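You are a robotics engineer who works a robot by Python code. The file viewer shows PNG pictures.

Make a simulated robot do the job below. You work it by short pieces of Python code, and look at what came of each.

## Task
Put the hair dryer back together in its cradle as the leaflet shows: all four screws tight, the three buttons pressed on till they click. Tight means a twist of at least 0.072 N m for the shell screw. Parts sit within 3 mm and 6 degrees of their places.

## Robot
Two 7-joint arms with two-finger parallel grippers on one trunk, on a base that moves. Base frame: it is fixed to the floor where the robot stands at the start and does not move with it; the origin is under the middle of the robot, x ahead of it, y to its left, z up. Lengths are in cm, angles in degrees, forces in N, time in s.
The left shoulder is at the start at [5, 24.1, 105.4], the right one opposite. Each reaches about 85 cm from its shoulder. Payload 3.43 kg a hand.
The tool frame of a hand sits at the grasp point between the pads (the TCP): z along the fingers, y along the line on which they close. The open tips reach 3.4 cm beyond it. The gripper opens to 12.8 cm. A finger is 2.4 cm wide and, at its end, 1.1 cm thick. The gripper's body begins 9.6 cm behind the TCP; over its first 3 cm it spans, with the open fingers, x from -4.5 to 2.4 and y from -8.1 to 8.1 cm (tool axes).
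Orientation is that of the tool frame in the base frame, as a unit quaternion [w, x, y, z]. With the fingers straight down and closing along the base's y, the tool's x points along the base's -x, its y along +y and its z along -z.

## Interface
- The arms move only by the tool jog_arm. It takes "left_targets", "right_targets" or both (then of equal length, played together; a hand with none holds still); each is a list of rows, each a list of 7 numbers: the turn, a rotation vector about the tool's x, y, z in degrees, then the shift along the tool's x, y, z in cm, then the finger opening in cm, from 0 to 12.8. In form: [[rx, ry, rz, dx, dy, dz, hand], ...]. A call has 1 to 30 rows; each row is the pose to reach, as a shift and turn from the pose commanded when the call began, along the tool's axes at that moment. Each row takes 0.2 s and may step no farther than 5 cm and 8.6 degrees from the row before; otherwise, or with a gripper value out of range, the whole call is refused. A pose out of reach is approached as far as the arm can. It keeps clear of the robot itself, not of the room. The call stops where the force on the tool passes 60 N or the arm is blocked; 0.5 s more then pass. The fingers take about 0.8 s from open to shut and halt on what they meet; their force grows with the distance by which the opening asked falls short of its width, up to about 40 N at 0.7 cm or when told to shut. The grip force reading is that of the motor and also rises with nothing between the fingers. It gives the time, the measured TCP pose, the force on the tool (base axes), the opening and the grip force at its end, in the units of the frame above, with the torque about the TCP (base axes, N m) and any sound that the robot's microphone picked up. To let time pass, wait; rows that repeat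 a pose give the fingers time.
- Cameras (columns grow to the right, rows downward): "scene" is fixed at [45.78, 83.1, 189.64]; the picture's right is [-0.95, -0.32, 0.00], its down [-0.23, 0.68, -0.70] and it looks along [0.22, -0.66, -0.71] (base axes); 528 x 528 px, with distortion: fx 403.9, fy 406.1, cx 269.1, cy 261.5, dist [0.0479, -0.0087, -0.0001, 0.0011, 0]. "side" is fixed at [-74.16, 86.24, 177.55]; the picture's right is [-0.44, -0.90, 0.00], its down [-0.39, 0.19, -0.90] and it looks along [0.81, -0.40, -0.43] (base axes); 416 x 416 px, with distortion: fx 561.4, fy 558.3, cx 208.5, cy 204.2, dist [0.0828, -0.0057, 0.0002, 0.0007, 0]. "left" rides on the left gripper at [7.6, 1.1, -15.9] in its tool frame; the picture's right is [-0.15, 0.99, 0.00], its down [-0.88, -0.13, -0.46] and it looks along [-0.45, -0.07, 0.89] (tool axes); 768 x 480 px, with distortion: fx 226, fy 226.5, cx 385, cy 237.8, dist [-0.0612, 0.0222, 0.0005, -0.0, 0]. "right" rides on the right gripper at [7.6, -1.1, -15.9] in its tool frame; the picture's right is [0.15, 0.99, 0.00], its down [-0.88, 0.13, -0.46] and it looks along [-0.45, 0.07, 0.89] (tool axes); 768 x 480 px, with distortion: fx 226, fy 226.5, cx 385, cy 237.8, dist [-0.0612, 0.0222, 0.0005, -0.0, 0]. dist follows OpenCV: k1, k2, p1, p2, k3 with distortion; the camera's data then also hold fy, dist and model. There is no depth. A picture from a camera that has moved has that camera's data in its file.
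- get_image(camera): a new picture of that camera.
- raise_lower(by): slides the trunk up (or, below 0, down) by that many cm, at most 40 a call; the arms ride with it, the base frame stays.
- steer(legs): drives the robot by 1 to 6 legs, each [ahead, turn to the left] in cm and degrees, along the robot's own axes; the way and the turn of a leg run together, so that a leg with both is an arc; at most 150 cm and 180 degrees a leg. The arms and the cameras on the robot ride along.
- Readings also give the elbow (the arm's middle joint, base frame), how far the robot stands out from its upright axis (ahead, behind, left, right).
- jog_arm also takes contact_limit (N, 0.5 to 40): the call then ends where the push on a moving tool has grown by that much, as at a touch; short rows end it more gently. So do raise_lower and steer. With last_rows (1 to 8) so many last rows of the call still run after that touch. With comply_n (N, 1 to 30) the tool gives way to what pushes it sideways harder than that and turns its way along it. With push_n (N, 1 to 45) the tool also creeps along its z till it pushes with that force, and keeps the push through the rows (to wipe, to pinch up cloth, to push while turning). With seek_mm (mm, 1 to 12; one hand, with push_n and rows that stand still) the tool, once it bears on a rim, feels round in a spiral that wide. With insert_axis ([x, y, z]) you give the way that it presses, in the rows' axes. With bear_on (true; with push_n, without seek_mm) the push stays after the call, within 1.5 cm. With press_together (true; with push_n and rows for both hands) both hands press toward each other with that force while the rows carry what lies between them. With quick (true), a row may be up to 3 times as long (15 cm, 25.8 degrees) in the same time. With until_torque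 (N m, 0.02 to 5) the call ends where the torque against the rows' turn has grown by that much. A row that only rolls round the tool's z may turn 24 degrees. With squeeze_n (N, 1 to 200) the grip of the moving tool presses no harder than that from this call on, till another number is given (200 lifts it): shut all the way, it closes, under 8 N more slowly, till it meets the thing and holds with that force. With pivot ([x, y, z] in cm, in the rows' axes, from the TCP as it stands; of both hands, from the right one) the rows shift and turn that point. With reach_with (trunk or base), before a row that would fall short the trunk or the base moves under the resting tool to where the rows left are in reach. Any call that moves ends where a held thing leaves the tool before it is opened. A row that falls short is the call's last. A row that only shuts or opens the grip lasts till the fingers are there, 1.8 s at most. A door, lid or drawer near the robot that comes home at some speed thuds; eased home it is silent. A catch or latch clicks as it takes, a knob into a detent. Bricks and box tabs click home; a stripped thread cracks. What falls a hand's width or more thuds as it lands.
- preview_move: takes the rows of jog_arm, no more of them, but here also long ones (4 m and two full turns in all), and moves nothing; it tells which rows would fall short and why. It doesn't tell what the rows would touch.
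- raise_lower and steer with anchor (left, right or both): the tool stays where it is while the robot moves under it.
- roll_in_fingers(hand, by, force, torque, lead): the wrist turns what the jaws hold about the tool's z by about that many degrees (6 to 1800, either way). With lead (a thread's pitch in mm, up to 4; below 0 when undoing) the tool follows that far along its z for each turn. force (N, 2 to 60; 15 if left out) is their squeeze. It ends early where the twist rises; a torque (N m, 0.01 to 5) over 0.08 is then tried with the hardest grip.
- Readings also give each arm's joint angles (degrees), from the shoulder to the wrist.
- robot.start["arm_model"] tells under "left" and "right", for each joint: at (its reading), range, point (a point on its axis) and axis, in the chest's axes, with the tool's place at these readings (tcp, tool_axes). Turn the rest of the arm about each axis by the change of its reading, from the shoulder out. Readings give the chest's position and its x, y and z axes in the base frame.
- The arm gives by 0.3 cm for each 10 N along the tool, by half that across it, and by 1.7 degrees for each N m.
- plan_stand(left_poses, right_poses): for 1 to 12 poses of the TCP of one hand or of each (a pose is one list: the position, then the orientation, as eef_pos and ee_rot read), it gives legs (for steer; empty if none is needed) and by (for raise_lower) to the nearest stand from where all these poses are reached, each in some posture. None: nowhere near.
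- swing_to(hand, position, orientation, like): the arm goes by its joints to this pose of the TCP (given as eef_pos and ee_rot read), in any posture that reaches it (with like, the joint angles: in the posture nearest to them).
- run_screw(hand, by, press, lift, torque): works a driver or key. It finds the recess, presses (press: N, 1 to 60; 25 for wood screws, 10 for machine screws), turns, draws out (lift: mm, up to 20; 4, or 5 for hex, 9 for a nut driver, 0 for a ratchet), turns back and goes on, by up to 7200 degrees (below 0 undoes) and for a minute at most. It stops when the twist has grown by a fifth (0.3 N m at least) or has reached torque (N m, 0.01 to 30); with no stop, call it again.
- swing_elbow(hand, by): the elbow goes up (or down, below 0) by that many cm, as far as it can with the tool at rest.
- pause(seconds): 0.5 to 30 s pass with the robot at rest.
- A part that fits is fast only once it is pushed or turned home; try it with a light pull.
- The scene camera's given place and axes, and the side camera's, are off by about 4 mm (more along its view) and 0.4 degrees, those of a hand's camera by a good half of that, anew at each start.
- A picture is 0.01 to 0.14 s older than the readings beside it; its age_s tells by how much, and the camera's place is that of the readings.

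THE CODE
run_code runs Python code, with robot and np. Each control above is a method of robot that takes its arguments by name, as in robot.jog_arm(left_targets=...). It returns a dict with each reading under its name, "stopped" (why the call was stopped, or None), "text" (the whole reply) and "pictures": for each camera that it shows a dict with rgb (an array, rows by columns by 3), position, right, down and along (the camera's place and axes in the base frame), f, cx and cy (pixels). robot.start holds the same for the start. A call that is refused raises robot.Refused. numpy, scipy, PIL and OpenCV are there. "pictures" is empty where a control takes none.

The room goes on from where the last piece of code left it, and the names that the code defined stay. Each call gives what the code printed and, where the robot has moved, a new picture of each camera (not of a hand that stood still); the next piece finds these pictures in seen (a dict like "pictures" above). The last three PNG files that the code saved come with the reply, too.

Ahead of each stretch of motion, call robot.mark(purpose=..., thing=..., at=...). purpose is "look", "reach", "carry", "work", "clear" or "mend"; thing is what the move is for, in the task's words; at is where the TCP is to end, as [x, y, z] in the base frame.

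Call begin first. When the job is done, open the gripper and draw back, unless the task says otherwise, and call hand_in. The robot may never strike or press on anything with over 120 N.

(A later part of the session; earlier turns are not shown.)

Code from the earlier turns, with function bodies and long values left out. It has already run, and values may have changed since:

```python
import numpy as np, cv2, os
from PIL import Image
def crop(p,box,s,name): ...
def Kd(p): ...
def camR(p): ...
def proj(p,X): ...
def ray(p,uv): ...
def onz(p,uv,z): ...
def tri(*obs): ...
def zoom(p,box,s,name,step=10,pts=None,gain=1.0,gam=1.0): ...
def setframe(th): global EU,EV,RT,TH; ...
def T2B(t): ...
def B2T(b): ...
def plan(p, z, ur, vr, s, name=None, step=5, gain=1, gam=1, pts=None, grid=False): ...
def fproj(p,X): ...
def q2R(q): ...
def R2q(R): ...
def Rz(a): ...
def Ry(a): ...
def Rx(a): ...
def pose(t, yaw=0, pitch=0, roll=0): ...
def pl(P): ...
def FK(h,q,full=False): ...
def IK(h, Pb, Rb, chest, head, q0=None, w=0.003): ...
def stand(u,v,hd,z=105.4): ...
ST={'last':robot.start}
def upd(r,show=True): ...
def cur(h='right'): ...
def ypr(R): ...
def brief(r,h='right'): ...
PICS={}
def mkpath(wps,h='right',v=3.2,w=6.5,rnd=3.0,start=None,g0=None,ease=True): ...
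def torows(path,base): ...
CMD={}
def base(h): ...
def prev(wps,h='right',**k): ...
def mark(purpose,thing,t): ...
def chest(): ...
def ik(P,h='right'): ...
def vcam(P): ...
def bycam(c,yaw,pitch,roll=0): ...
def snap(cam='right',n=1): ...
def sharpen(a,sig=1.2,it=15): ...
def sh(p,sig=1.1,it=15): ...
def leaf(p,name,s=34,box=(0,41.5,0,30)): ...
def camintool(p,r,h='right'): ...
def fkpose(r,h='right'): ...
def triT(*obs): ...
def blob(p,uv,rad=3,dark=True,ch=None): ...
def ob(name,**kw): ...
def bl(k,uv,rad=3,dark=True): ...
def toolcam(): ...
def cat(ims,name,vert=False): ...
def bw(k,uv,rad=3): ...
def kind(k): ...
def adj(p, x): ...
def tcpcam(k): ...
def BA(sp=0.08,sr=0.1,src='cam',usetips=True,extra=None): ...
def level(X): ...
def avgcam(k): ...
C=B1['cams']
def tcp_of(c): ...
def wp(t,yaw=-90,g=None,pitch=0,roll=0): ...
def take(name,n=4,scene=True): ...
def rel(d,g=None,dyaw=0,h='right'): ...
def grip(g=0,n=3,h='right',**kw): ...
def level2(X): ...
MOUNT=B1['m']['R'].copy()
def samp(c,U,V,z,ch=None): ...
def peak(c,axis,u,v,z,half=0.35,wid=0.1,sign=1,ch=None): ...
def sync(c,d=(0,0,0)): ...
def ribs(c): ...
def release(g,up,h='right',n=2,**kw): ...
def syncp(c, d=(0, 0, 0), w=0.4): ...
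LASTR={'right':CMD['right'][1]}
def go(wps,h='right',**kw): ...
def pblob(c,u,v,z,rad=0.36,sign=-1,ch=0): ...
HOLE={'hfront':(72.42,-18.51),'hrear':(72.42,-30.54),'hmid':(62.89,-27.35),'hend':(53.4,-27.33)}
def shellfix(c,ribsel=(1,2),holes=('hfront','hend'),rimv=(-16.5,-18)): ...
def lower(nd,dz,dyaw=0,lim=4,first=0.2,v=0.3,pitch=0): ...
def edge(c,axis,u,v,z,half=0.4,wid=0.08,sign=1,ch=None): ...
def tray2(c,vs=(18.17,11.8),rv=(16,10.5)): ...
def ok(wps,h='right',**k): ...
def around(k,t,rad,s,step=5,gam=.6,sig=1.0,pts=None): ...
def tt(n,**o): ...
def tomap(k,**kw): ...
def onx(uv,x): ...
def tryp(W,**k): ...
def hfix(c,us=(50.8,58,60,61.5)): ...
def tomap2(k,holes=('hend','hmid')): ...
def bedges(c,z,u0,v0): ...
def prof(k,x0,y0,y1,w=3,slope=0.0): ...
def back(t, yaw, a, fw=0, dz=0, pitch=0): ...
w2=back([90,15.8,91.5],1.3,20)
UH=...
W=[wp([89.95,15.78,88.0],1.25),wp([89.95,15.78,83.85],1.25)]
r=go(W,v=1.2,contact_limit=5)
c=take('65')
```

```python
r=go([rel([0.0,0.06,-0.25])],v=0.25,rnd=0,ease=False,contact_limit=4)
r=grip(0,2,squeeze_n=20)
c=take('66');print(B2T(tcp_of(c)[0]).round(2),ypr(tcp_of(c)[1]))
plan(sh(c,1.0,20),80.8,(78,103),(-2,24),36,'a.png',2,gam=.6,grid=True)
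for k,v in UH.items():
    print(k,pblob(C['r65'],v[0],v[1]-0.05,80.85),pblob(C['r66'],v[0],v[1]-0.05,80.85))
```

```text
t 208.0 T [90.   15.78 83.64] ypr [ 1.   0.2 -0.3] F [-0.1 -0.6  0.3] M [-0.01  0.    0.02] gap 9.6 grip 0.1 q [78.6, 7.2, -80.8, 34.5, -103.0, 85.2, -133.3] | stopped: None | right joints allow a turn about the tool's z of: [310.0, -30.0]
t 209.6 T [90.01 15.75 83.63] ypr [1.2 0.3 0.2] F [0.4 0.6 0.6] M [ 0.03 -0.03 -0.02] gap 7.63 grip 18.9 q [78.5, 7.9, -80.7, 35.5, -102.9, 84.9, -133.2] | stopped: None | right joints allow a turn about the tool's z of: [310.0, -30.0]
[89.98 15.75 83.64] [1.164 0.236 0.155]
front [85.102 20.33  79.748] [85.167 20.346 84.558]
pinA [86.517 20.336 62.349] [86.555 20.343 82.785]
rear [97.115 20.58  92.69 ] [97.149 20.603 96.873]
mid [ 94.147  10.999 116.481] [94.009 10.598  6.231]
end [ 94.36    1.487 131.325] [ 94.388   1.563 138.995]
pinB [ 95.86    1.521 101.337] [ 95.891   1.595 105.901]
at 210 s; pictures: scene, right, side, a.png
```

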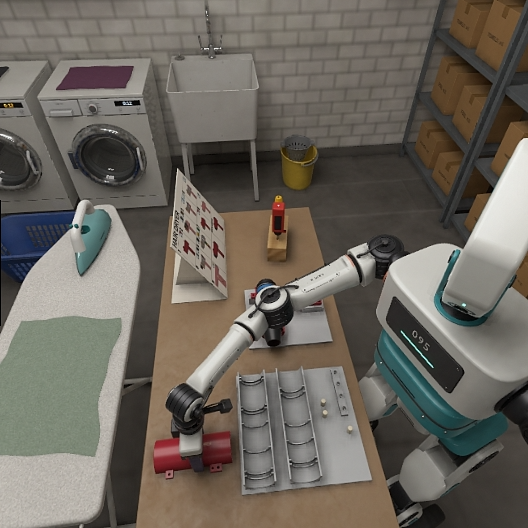

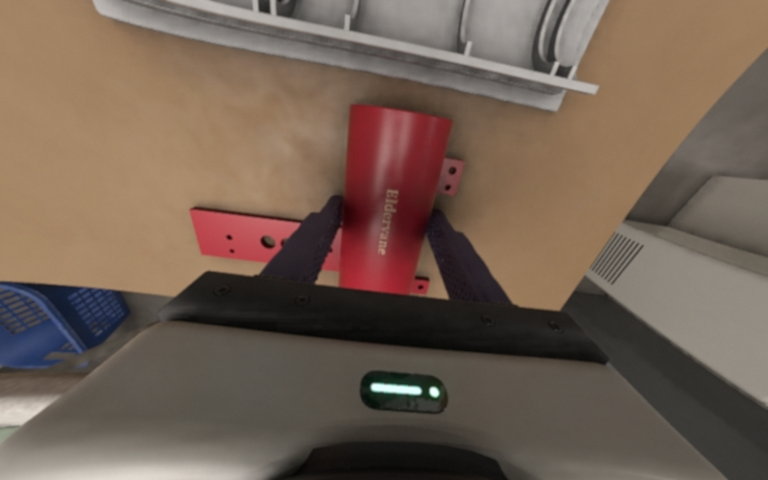

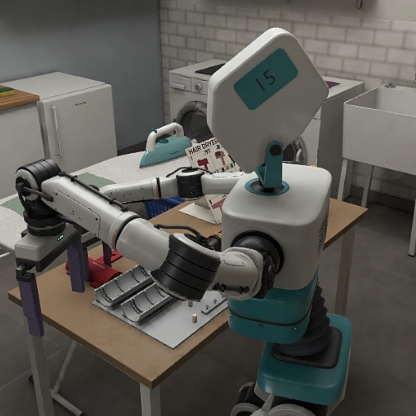

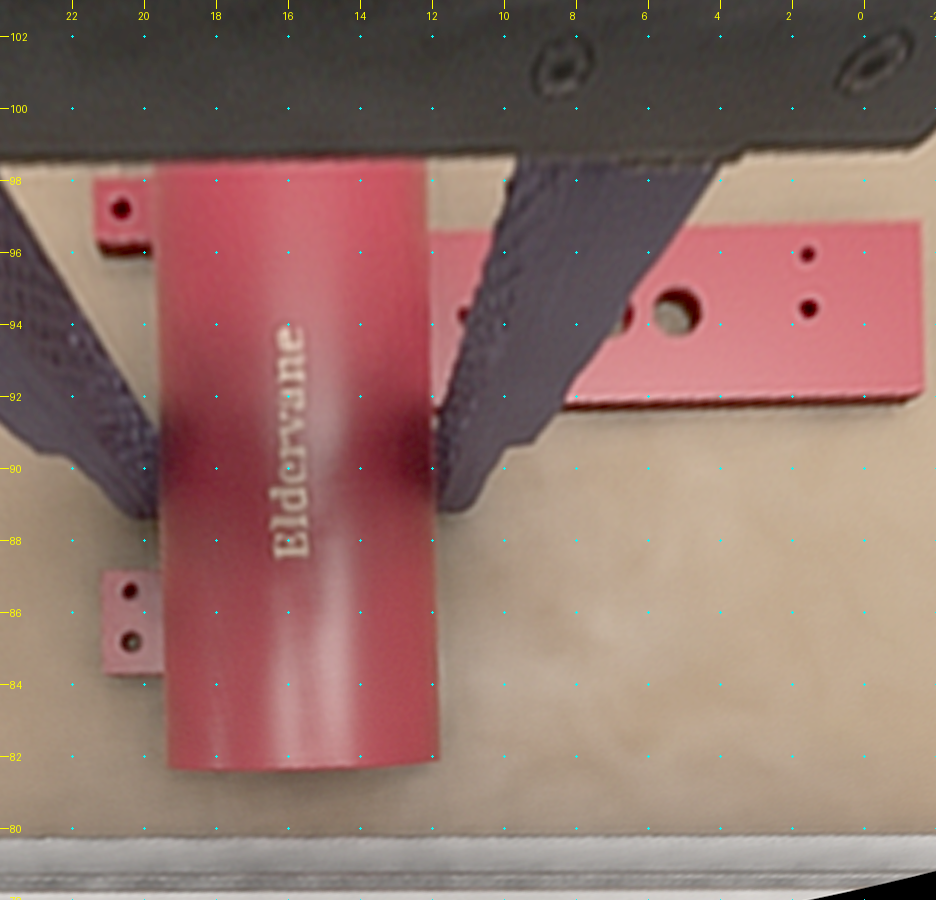

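```python
LOW={'front':(72.42,-18.51),'pinA':(72.42,-19.9),'rear':(72.42,-30.54),'end':(53.4,-27.33),'pinB':(53.4,-28.84)}
U66={k:pblob(C['r66'],UH[k][0],UH[k][1]-0.05,80.85)[:2] for k in LOW}
def rig2(A,B):
    A=np.array(A,float);B=np.array(B,float);a=A.mean(0);b=B.mean(0);H=(A-a).T@(B-b)
    th=np.arctan2(H[0,1]-H[1,0],H[0,0]+H[1,1]);R=np.array([[np.cos(th),-np.sin(th)],[np.sin(th),np.cos(th)]])
    return th,R,b-R@a,(B-((A-a)@R.T+b))
th,R2,t2,res=rig2([U66[k] for k in LOW],[LOW[k] for k in LOW]);print(np.degrees(th),res.round(3))
P66,R66=tcp_of(C['r66']);p=B2T(P66)
PT=np.r_[R2@p[:2]+t2,p[2]+4.75];RTG=Rz(np.degrees(th))@R66;print(PT,ypr(RTG))
# holes in tool frame
HT={k:R66.T@(T2B([*U66[k],80.85])-P66) for k in LOW}
PX66={k:fproj(C['r66'],T2B([*U66[k],80.85]))[0] for k in LOW}
mark('carry','upper shell',PT)
W=[rel([0,0,2.0]),rel([-1.0,-0.5,10.5])]
ok(W)
go(W,v=2.2)
c=take('67');P,R=tcp_of(c);print(B2T(P).round(2),ypr(R))
def holepx(c,keys=LOW):
    # measure holes in a virtual frame where the hand has the pick pose
    P,R=tcp_of(c);M=R66@R.T
    d=dict(c);d['position']=P66+M@(np.array(c['position'])-P)
    for a in('right','down','along'): d[a]=M@np.array(c[a])
    return {k:pblob(d,*U66[k],80.85) for k in keys},d
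h,d=holepx(c)
for k in h: print(k,(h[k][:2]-U66[k]).round(3),h[k][2].round())
```

```text
-91.29414546587351 [[ 0.004  0.021]
 [ 0.038  0.019]
 [ 0.017 -0.024]
 [-0.03  -0.004]
 [-0.028 -0.012]]
[ 67.708 -23.238  88.389] [-90.13    0.236   0.155]
t 211.5 T [89.   15.27 94.19] ypr [ 1.  -0.3 -0.2] F [ 0.8  0.1 -1.2] M [-0.03  0.    0.01] gap 7.63 grip 19.3 q [87.3, 12.4, -78.5, 45.4, -99.4, 96.1, -128.0] | stopped: None | right joints allow a turn about the tool's z of: [300.0, -40.0]
[88.97 15.3  94.21] [ 1.05  -0.29  -0.113]
front [0.029 0.114] 75.0
pinA [0.043 0.075] 65.0
rear [ 0.001 -0.   ] 98.0
end [-0.004  0.002] 146.0
pinB [-0.001 -0.   ] 112.0
at 211 s; pictures: scene, right, side
```

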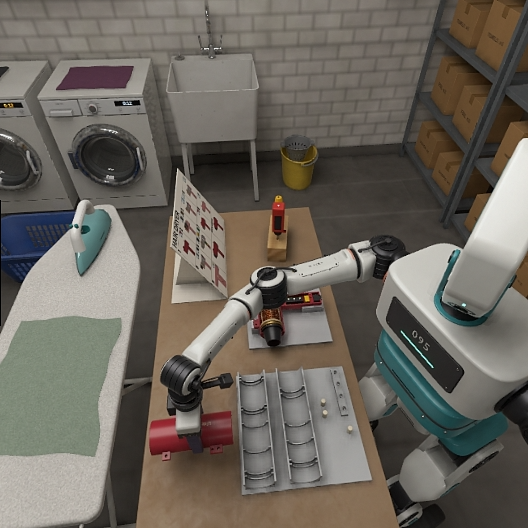

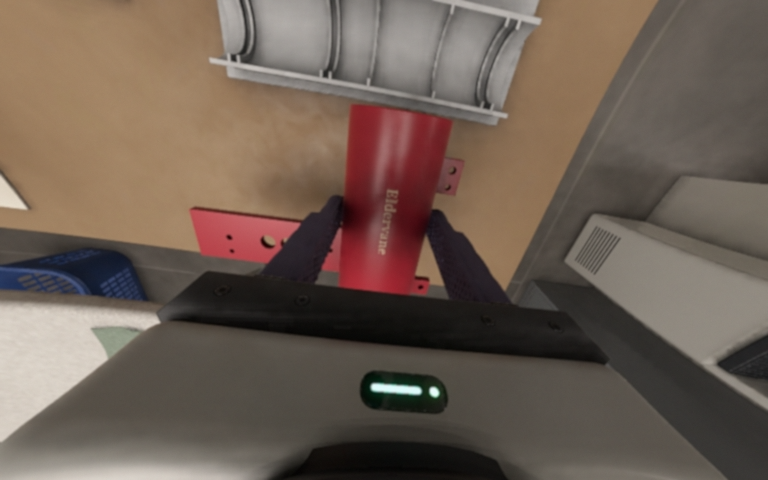

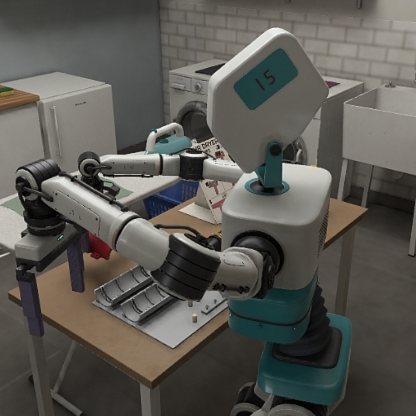

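```python
r=robot.steer(legs=[[0,-19.5]]);upd(r);CMD.pop('right',None);LASTR['right']=cur()[1]
print(r['stopped'],r['robot x, y, heading'])
W=[wp([76,-16,95.2],-62),(T2B(PT+[0,0,6.2]),RTG,None)]
ok(W)
go(W,v=2.6,w=5.5)
c=take('68');P,R=tcp_of(c);print(B2T(P).round(2),ypr(R))
h,d=holepx(c)
for k in h: print(k,(h[k][:2]-U66[k]).round(3),h[k][2].round())
plan(sh(c,1.0,20),84.86,(47,77),(-37,-8),32,'a.png',2,gam=.6,grid=True,pts=list(LOW.values()))
```

```text
t 213.3 T [88.21 -6.06 94.2 ] ypr [-18.2  -0.2  -0.1] F [ 0.   0.1 -1.3] M [0.01 0.   0.03] gap 7.63 grip 18.8 q [87.4, 12.5, -78.6, 45.7, -99.4, 96.1, -127.9] | stopped: None | 
None [20.76, 17.36, 25.8]
t 216.8 T [ 67.68 -23.16  94.64] ypr [-90.3   0.2  -0. ] F [ 0.8 -0.1 -2.4] M [ 0.04 -0.04 -0.04] gap 7.63 grip 19.3 q [77.2, 65.4, -70.5, 113.6, -92.0, 99.4, -41.1] | stopped: None | right joints allow a turn about the tool's z of: [210.0, -130.0]
[ 67.69 -23.2   94.59] [-90.324   0.228   0.023]
front [0.029 0.118] 121.0
pinA [0.043 0.095] 114.0
rear [-0.005  0.011] 104.0
end [-0.001  0.001] 90.0
pinB [-0.001  0.001] 73.0
at 217 s; pictures: scene, right, left, side, a.png
```

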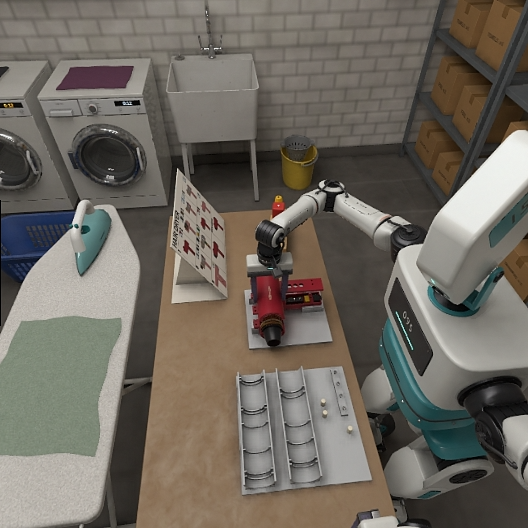

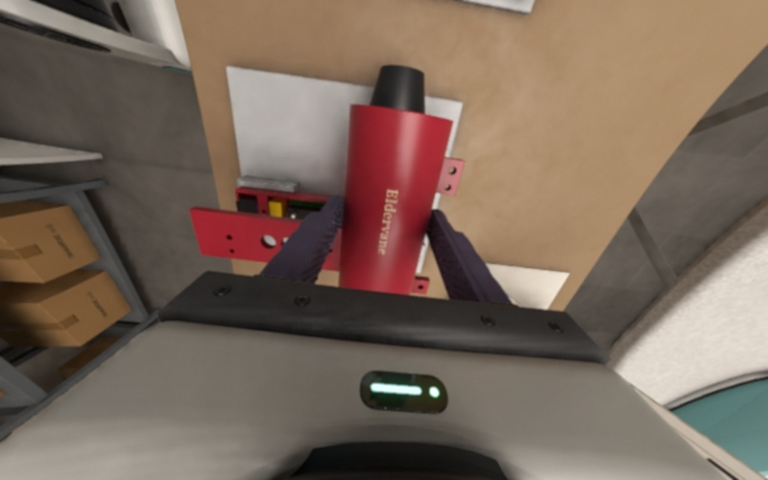

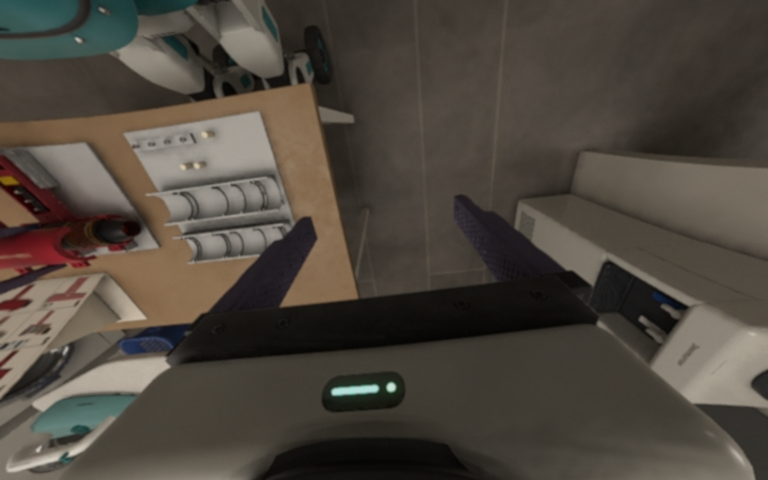

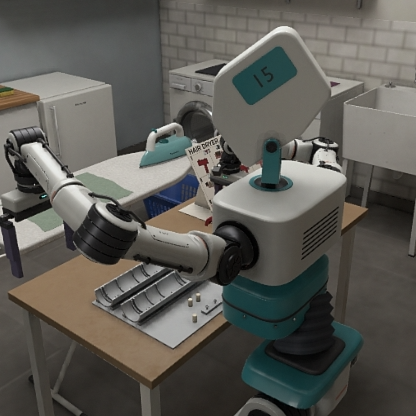

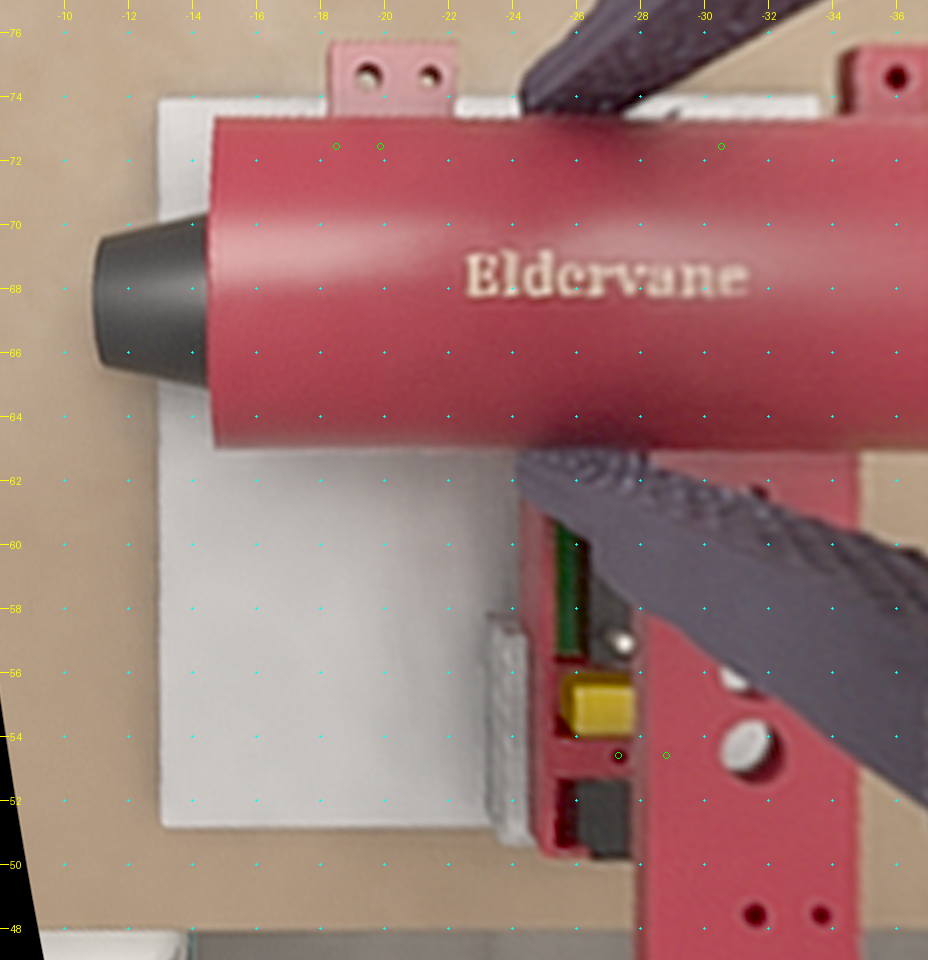

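```python
print(pblob(C['r68'],53.4,-27.33,84.86,rad=0.33), pblob(C['r63'],53.4,-27.33,84.86),pblob(C['r63'],62.89,-27.35,84.86),pblob(C['r63'],53.4,-28.86,85.3,sign=1,ch=1))
def shellerr(c):
    P,R=tcp_of(c)
    out={k:B2T(P+R@HT[k]) for k in LOW}
    for k in out: print(k,(out[k]-[*LOW[k],85.6]).round(3),end='; ')
    print()
    return out
shellerr(C['r68'])
syncp(C['r68'],w=0.7)
W=[(T2B(PT+[0,0,4.0]),RTG,None),(T2B(PT+[0,0,0.9]),RTG,None)]
r=go(W,v=0.6,rnd=0,contact_limit=4)
c=take('69');P,R=tcp_of(c);print(B2T(P).round(2),ypr(R))
h,d=holepx(c)
for k in h: print(k,(h[k][:2]-U66[k]).round(3),h[k][2].round())
shellerr(c)
plan(sh(c,1.0,20),84.86,(47,77),(-37,-8),32,'a.png',2,gam=.6,grid=True,pts=list(LOW.values()))
```

```text
[ 53.377 -27.378  37.153] [ 53.336 -27.352  95.566] [ 62.846 -27.323 127.297] [ 53.358 -28.867  56.139]
front [-0.013  0.003  6.191]; pinA [-0.052  0.005  6.191]; rear [-0.067  0.048  6.189]; end [-0.009  0.092  6.233]; pinB [-0.016  0.1    6.233]; 
t 219.7 T [ 67.65 -23.15  89.24] ypr [-90.3   0.3   0. ] F [-0.1 -0.2 -0.6] M [ 0.01 -0.04 -0.01] gap 7.63 grip 18.6 q [71.2, 65.5, -73.4, 113.6, -97.5, 92.8, -41.5] | stopped: None | right joints allow a turn about the tool's z of: [210.0, -130.0]
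[ 67.63 -23.1   89.31] [-90.299   0.322   0.049]
front [-0.007 -0.   ] 128.0
pinA [0.005 0.043] 123.0
rear [-0.005  0.008] 105.0
end [-0.006  0.003] 91.0
pinB [0.004 0.005] 74.0
front [-0.076  0.097  0.901]; pinA [-0.114  0.099  0.904]; rear [-0.125  0.142  0.919]; end [-0.069  0.178  0.95 ]; pinB [-0.075  0.186  0.952];
at 220 s; pictures: scene, right, side, a.png
```

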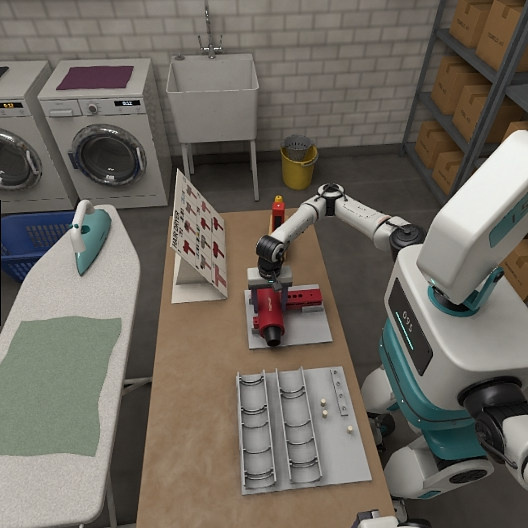

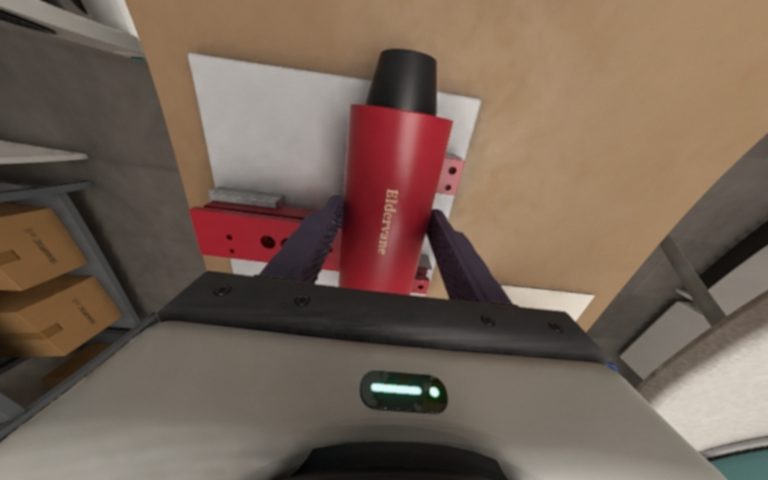

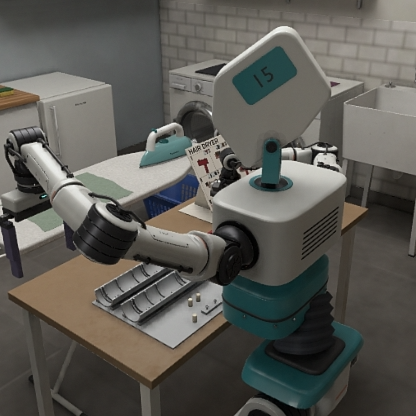

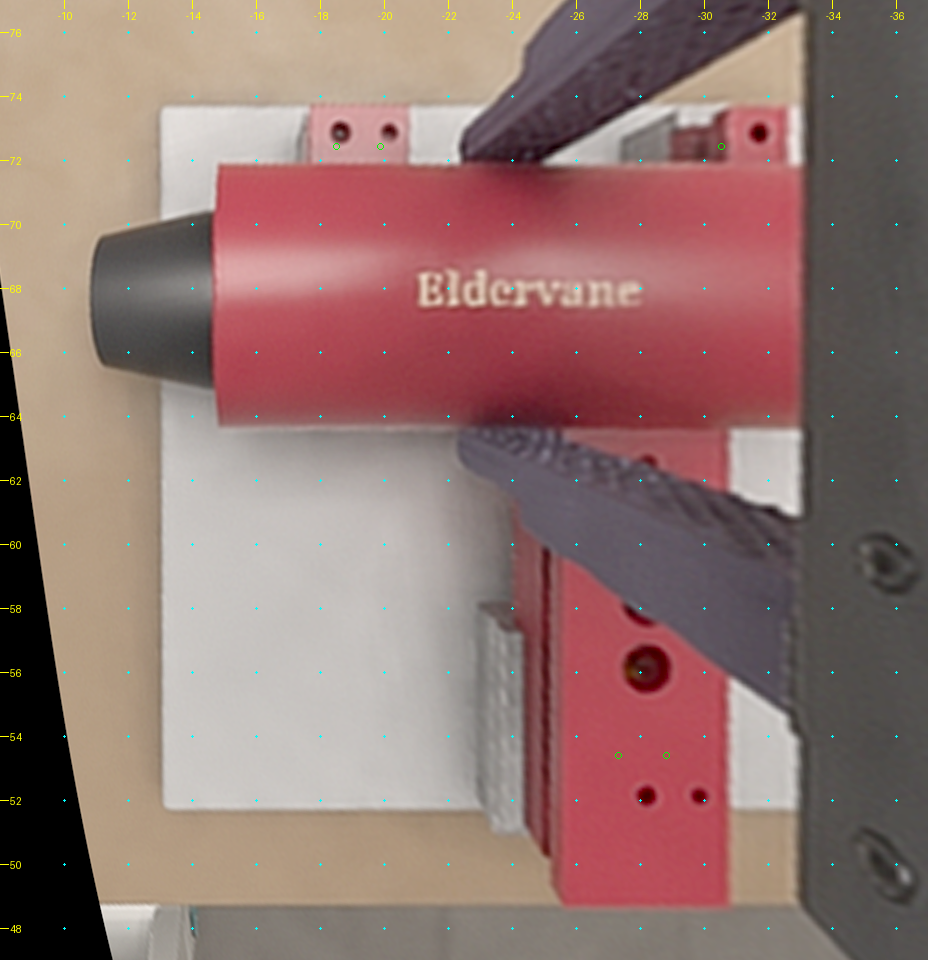

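```python
def plateedges(c):
    o=[]
    for u in (53,58,62): o.append(('v@%g'%u,edge(c,'v',u,-12.57,80.93)))
    for v in (-15,-19): o.append(('u@%g'%v,edge(c,'u',48.7,v,80.93)))
    for v in (-14,): o.append(('U@%g'%v,edge(c,'u',75.0,v,80.93)))
    return o
for k in ['r63','r68','r69']:
    try: print(k,[(a,np.round(b,3)) for a,b in plateedges(C[k])])
    except Exception as e: print(e)
```

```text
r63 [('v@53', np.float64(-12.202)), ('v@58', np.float64(-12.19)), ('v@62', np.float64(-12.181)), ('u@-15', np.float64(48.687)), ('u@-19', np.float64(48.729)), ('U@-14', np.float64(nan))]
r68 [('v@53', np.float64(-12.259)), ('v@58', np.float64(-12.309)), ('v@62', np.float64(-12.24)), ('u@-15', np.float64(48.776)), ('u@-19', np.float64(48.775)), ('U@-14', np.float64(75.392))]
r69 [('v@53', np.float64(-12.327)), ('v@58', np.float64(-12.327)), ('v@62', np.float64(-12.188)), ('u@-15', np.float64(48.811)), ('u@-19', np.float64(48.807)), ('U@-14', np.float64(75.376))]
at 220 s; pictures: none, as the robot has not moved
```

```python
def plateedges(c):
    o=[]
    for u in (53,58,62,73): o.append(('v@%g'%u,edge(c,'v',u,-12.57,80.93,sign=-1,ch=2,wid=0.4)))
    for v in (-15,-19): o.append(('u@%g'%v,edge(c,'u',48.7,v,80.93,ch=2,wid=0.4)))
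    for v in (-14,-16): o.append(('U@%g'%v,edge(c,'u',75.0,v,80.93,sign=-1,ch=2,wid=0.4)))
    return o
for k in ['r63','r68','r69']:
    print(k,[(a,float(np.round(b,3))) for a,b in plateedges(C[k])])
```

```text
r63 [('v@53', -12.548), ('v@58', -12.532), ('v@62', -12.524), ('v@73', -12.629), ('u@-15', 48.688), ('u@-19', 48.722), ('U@-14', 75.25), ('U@-16', 75.292)]
r68 [('v@53', -12.591), ('v@58', -12.57), ('v@62', -12.538), ('v@73', -12.513), ('u@-15', 48.763), ('u@-19', 48.767), ('U@-14', 75.042), ('U@-16', 75.051)]
r69 [('v@53', -12.578), ('v@58', -12.566), ('v@62', -12.556), ('v@73', -12.531), ('u@-15', 48.805), ('u@-19', 48.804), ('U@-14', 75.074), ('U@-16', 75.061)]
at 220 s; pictures: none, as the robot has not moved
```

```python
mark('carry','upper shell',PT)
r=go([rel([0.08,-0.14,-0.1],dyaw=0.25),rel([0.08,-0.14,-0.3],dyaw=0.25),rel([0.08,-0.14,-1.1],dyaw=0.25)],v=0.17,rnd=0,ease=False,contact_limit=5)
c=take('70');P,R=tcp_of(c);print(B2T(P).round(2),ypr(R))
h,d=holepx(c)
for k in h: print(k,(h[k][:2]-U66[k]).round(3),h[k][2].round())
shellerr(c)
print([(a,float(np.round(b,3))) for a,b in plateedges(c)])
plan(sh(c,1.0,20),85.6,(47,77),(-37,-8),32,'a.png',2,gam=.6,grid=True,pts=list(LOW.values()))
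```

```text
t 221.8 T [ 67.79 -23.39  88.47] ypr [-90.    0.2   0.3] F [-0.6  0.5 -0.1] M [-0.01 -0.03 -0.01] gap 7.63 grip 18.4 q [70.1, 65.7, -73.7, 113.3, -98.4, 91.4, -42.3] | stopped: stopped in row 7 (right hand): the force on the tool changed by as much as was asked; the commanded pose now lies on the row's line, as far along as the tool got | right joints allow a turn about the tool's z of: [210.0, -130.0] / stopped in row 7 (right hand): the force on the tool changed by as much as was asked; the commanded pose now lies on the row's line, as far along as the tool got
[ 67.77 -23.32  88.43] [-89.982   0.189   0.218]
front [-0.021  0.006] 128.0
pinA [0.03  0.067] 112.0
rear [-0.002  0.011] 106.0
end [-0.007 -0.003] 90.0
pinB [0.016 0.   ] 69.0
front [ 0.051 -0.091  0.051]; pinA [ 0.02 -0.09  0.05]; rear [ 0.068 -0.047  0.041]; end [ 0.107 -0.116  0.023]; pinB [ 0.11  -0.108  0.022]; 
[('v@53', -12.66), ('v@58', -12.64), ('v@62', -12.614), ('v@73', -12.579), ('u@-15', 48.905), ('u@-19', 48.907), ('U@-14', 75.086), ('U@-16', 75.089)]
at 222 s; pictures: scene, right, side, a.png
```

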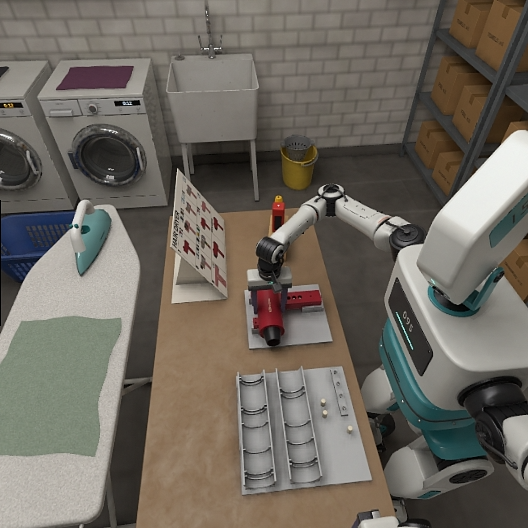

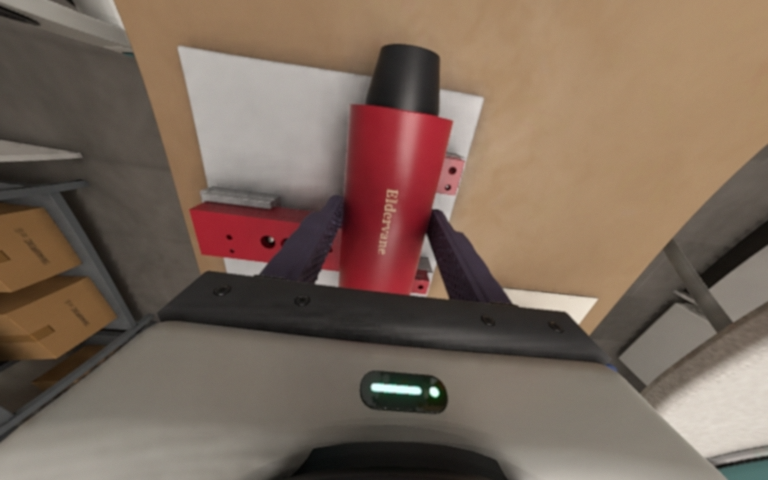

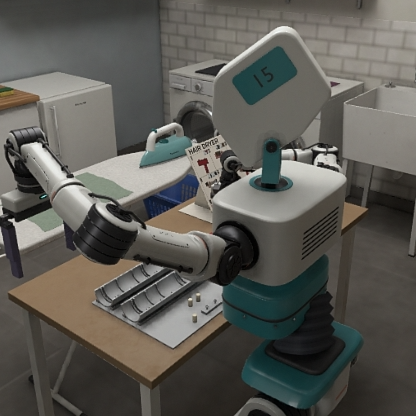

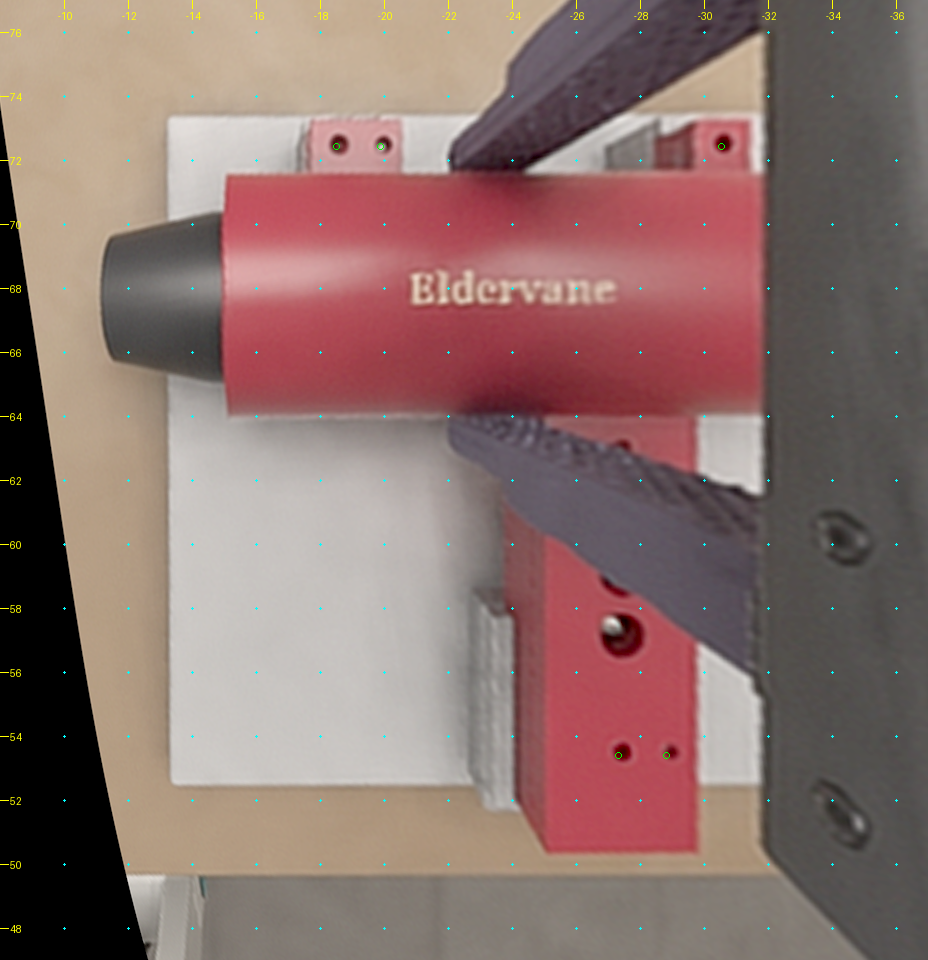

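```python
D0=np.array([61.6,-54,95.0])
L=[]
for k in C:
    if k.startswith('r') or k.startswith('l'):
        c=C[k];cc=(T2B(D0)-c['position'])@camR(c).T
        if cc[2]>0:
            uv=fproj(c,T2B(D0))[0]
            if abs(cc[0]/cc[2])<2.2 and abs(cc[1]/cc[2])<1.3 and 0<uv[0]<768 and 0<uv[1]<480: L.append((k,uv.round(),B2T(c['position']).round(1),round(np.linalg.norm(cc),1)))
for l in L: print(l)
take('70')
cat([around('s70',D0,40,9,step=10),around('s64',D0,40,9,step=10)],'a.png')
```

```text
('l0', array([128., 409.]), array([ 44.5,  28.8, 122.5]), np.float64(88.9))
('r0', array([227., 388.]), array([ 22.1,  -6.2, 122.2]), np.float64(67.7))
('r5', array([298., 434.]), array([ 61. , -14.2, 109.3]), np.float64(42.3))
('r10', array([300., 455.]), array([ 66.5, -18.5, 106.1]), np.float64(37.5))
('r11', array([293., 477.]), array([ 66.5, -18.3, 104.2]), np.float64(37.2))
('r14', array([303., 464.]), array([ 66.3, -14. , 106.5]), np.float64(41.9))
('r18', array([298., 432.]), array([ 66.4, -23.5, 106.2]), np.float64(32.8))
('r19', array([296., 438.]), array([ 66.4, -23.9, 105.6]), np.float64(32.3))
('r20', array([291., 454.]), array([ 66.4, -23.9, 104.3]), np.float64(31.8))
('r27', array([299., 421.]), array([ 66.4, -25.9, 106.2]), np.float64(30.6))
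('r28', array([292., 446.]), array([ 66.5, -25.6, 104.3]), np.float64(30.3))
('r32', array([298., 416.]), array([ 66.6, -26.8, 106.2]), np.float64(29.9))
('r33', array([290., 441.]), array([ 66.7, -26.6, 104.3]), np.float64(29.4))
('r68', array([312., 422.]), array([ 66.6, -15.8, 110.2]), np.float64(41.5))
('r69', array([300., 474.]), array([ 66.5, -15.6, 104.9]), np.float64(39.9))
at 222 s; pictures: a.png
```

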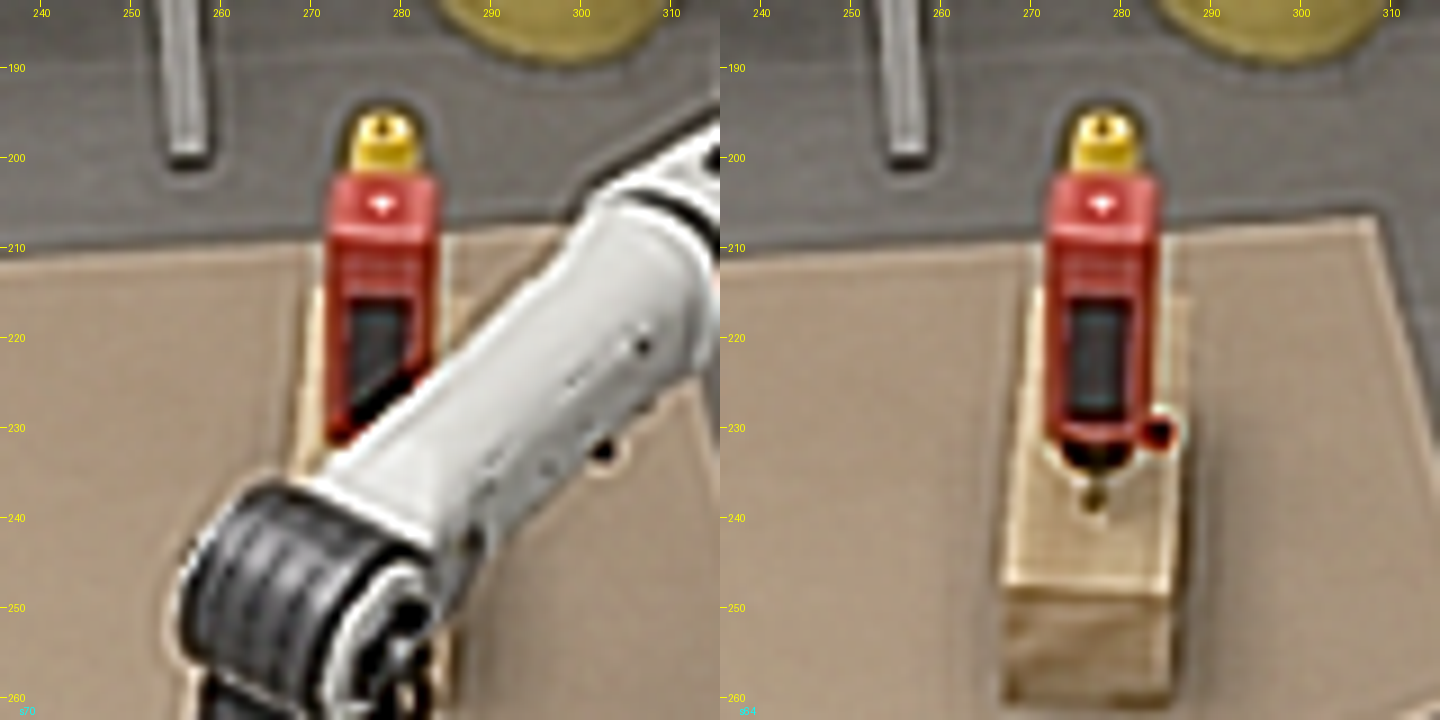

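```python
for k in ['r1','r4','r40','r41','r42','r43','r44','r45','r46','r47','r48','r49','r50','r54','r57','r63']:
    c=C[k];print(k,B2T(c['position']).round(1),ypr(tcp_of(c)[1]).round(0),fproj(c,T2B([[61.6,-54,86],[61.6,-54,92],[61.6,-54,98]])).round().tolist())
ims=[zoom(sh(C[k],1.0,20),(0,100,260,340),2.6,None,20,gam=.7) for k in ['r4','r63']]
cat(ims,'a.png')
```

```text
r1 [ 48.4  11.8 132.3] [ 3. -0. -0.] [[10.0, 118.0], [-79.0, 109.0], [-255.0, 86.0]]
r4 [ 56.7 -26.2 107.7] [-15.  12.  -0.] [[133.0, 160.0], [60.0, 185.0], [-117.0, 229.0]]
r40 [ 44.4 -28.7 105.8] [0. 0. 0.] [[132.0, 262.0], [52.0, 304.0], [-207.0, 415.0]]
r41 [ 44.3 -28.5 105. ] [ 0.  0. -0.] [[124.0, 267.0], [34.0, 312.0], [-293.0, 449.0]]
r42 [ 44.2 -28.4 103.9] [ 0.  0. -0.] [[113.0, 274.0], [9.0, 325.0], [-453.0, 516.0]]
r43 [ 44.2 -28.5 104. ] [ 0.  0. -0.] [[114.0, 273.0], [10.0, 324.0], [-441.0, 511.0]]
r44 [ 48.8  -2.2 101.1] [ 8. -0.  0.] [[-8784.0, -1317.0], [-169175.0, -19846.0], [-612301224.0, -41093053.0]]
r45 [ 48.7  -2.1 100.7] [10.  0.  0.] [[-13078.0, -2294.0], [-347138.0, -47103.0], [-144970526591.0, -12209516881.0]]
r46 [ 47.7 -28.5 105.4] [-0. -0. -0.] [[116.0, 239.0], [15.0, 276.0], [-405.0, 400.0]]
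r47 [ 47.6 -28.5 105. ] [-0. -0. -0.] [[112.0, 241.0], [4.0, 281.0], [-485.0, 424.0]]
r48 [ 47.8 -28.4 104. ] [-0. -0. -0.] [[96.0, 244.0], [-36.0, 289.0], [-826.0, 508.0]]
r49 [ 47.8 -28.4 104. ] [-0. -0. -0.] [[96.0, 244.0], [-36.0, 289.0], [-825.0, 508.0]]
r50 [ 49.9 -21.2 106.2] [-0. -0. -0.] [[19.0, 204.0], [-213.0, 230.0], [-1858.0, 391.0]]
r54 [ 50.  -21.  106.2] [ 0. -0. -0.] [[15.0, 203.0], [-226.0, 229.0], [-1988.0, 393.0]]
r57 [ 51.7 -28.4 105.4] [ 0. -0. -0.] [[97.0, 199.0], [-39.0, 225.0], [-867.0, 328.0]]
r63 [ 51.6 -28.5 106.9] [-0.  0. -0.] [[115.0, 196.0], [10.0, 219.0], [-439.0, 282.0]]
at 222 s; pictures: a.png
```

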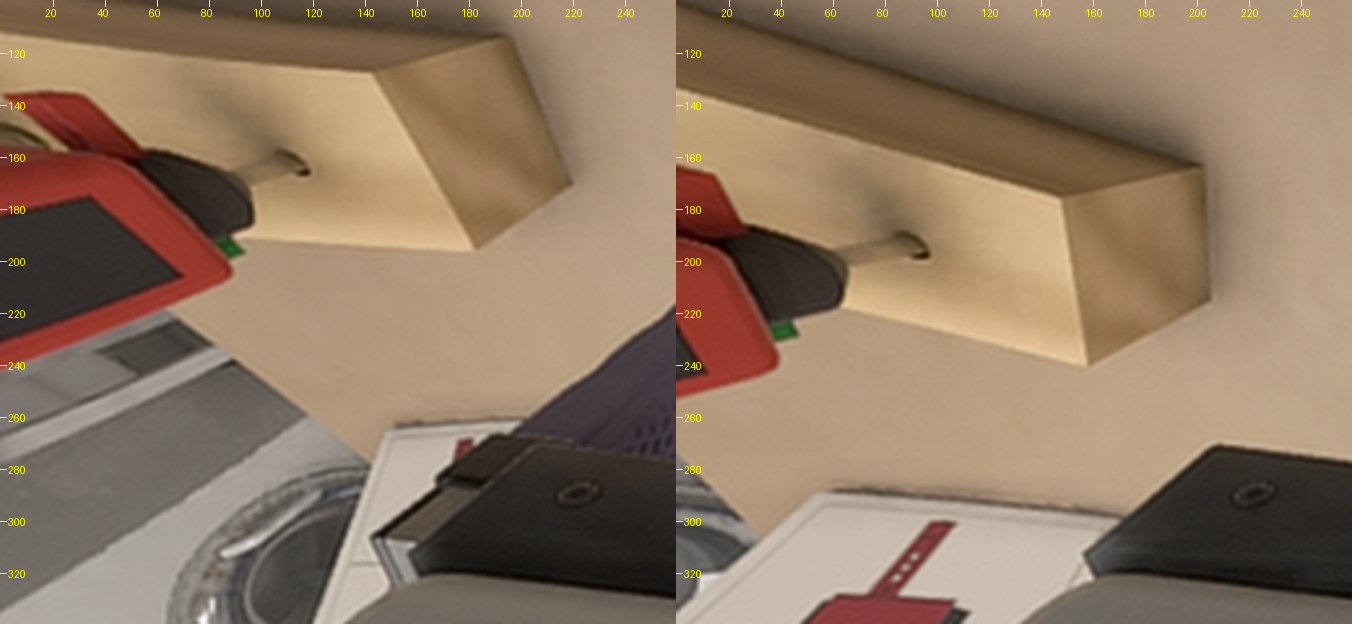

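```python
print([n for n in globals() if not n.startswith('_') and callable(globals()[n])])
print(list(C.keys())[:12])
ims=[zoom(sh(C['r0'],1.0,20),(150,240,420,480),3,None,20,gam=.8), zoom(sh(C['s64'],1.0,20),(165,165,235,305),5.2,None,20,gam=1)]
cat(ims,'a.png')
Image.fromarray(C['r1']['rgb'].astype(np.uint8)).save('b.png')
```

```text
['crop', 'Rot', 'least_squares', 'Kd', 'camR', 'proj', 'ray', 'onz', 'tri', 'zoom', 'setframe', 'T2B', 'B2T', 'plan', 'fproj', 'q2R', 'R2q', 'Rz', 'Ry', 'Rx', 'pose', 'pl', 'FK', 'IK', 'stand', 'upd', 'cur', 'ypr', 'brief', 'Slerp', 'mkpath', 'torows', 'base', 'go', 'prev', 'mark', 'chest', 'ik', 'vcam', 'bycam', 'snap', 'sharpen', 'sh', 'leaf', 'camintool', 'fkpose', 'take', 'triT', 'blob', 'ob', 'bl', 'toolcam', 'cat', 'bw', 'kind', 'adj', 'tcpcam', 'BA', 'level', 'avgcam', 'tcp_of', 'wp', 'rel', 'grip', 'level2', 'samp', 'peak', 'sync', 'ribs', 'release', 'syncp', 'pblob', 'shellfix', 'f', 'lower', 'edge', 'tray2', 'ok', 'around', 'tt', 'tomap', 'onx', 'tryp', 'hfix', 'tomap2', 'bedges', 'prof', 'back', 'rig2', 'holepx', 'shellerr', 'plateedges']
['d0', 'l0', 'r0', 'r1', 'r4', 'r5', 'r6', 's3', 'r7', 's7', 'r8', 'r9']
at 222 s; pictures: a.png, b.png
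```

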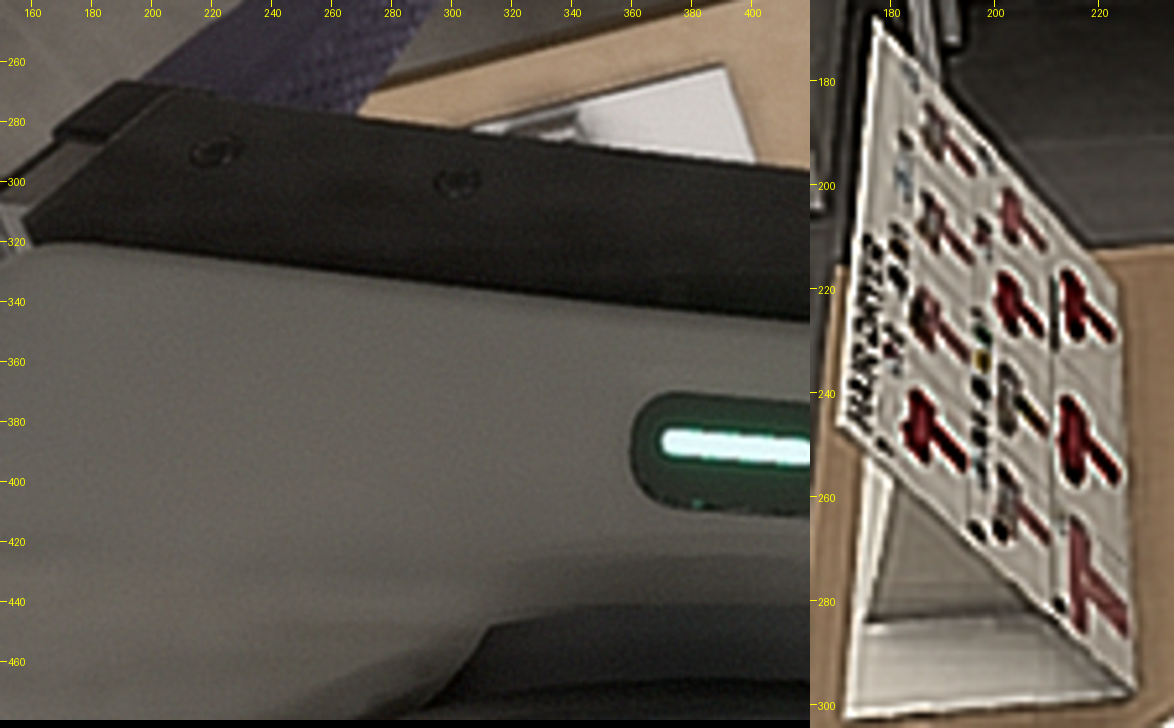

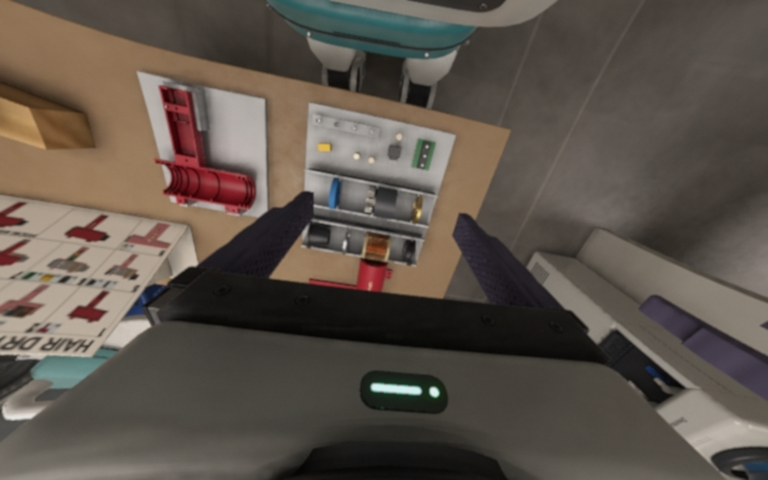

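```python
for k in ['r2','r3']:
    print(k,B2T(PICS[k]['position']).round(1))
    p=PICS[k]
    a=leaf(sh(adj(p,MOUNT),1.0,20),k+'.png',s=30)
Image.fromarray(PICS['r2']['rgb'].astype(np.uint8)).save('c.png')
```

```text
r2 [ 67.7 -45.8 111.6]
r3 [ 67.6 -39.9 112.5]
at 222 s; pictures: r2.png, r3.png, c.png
```

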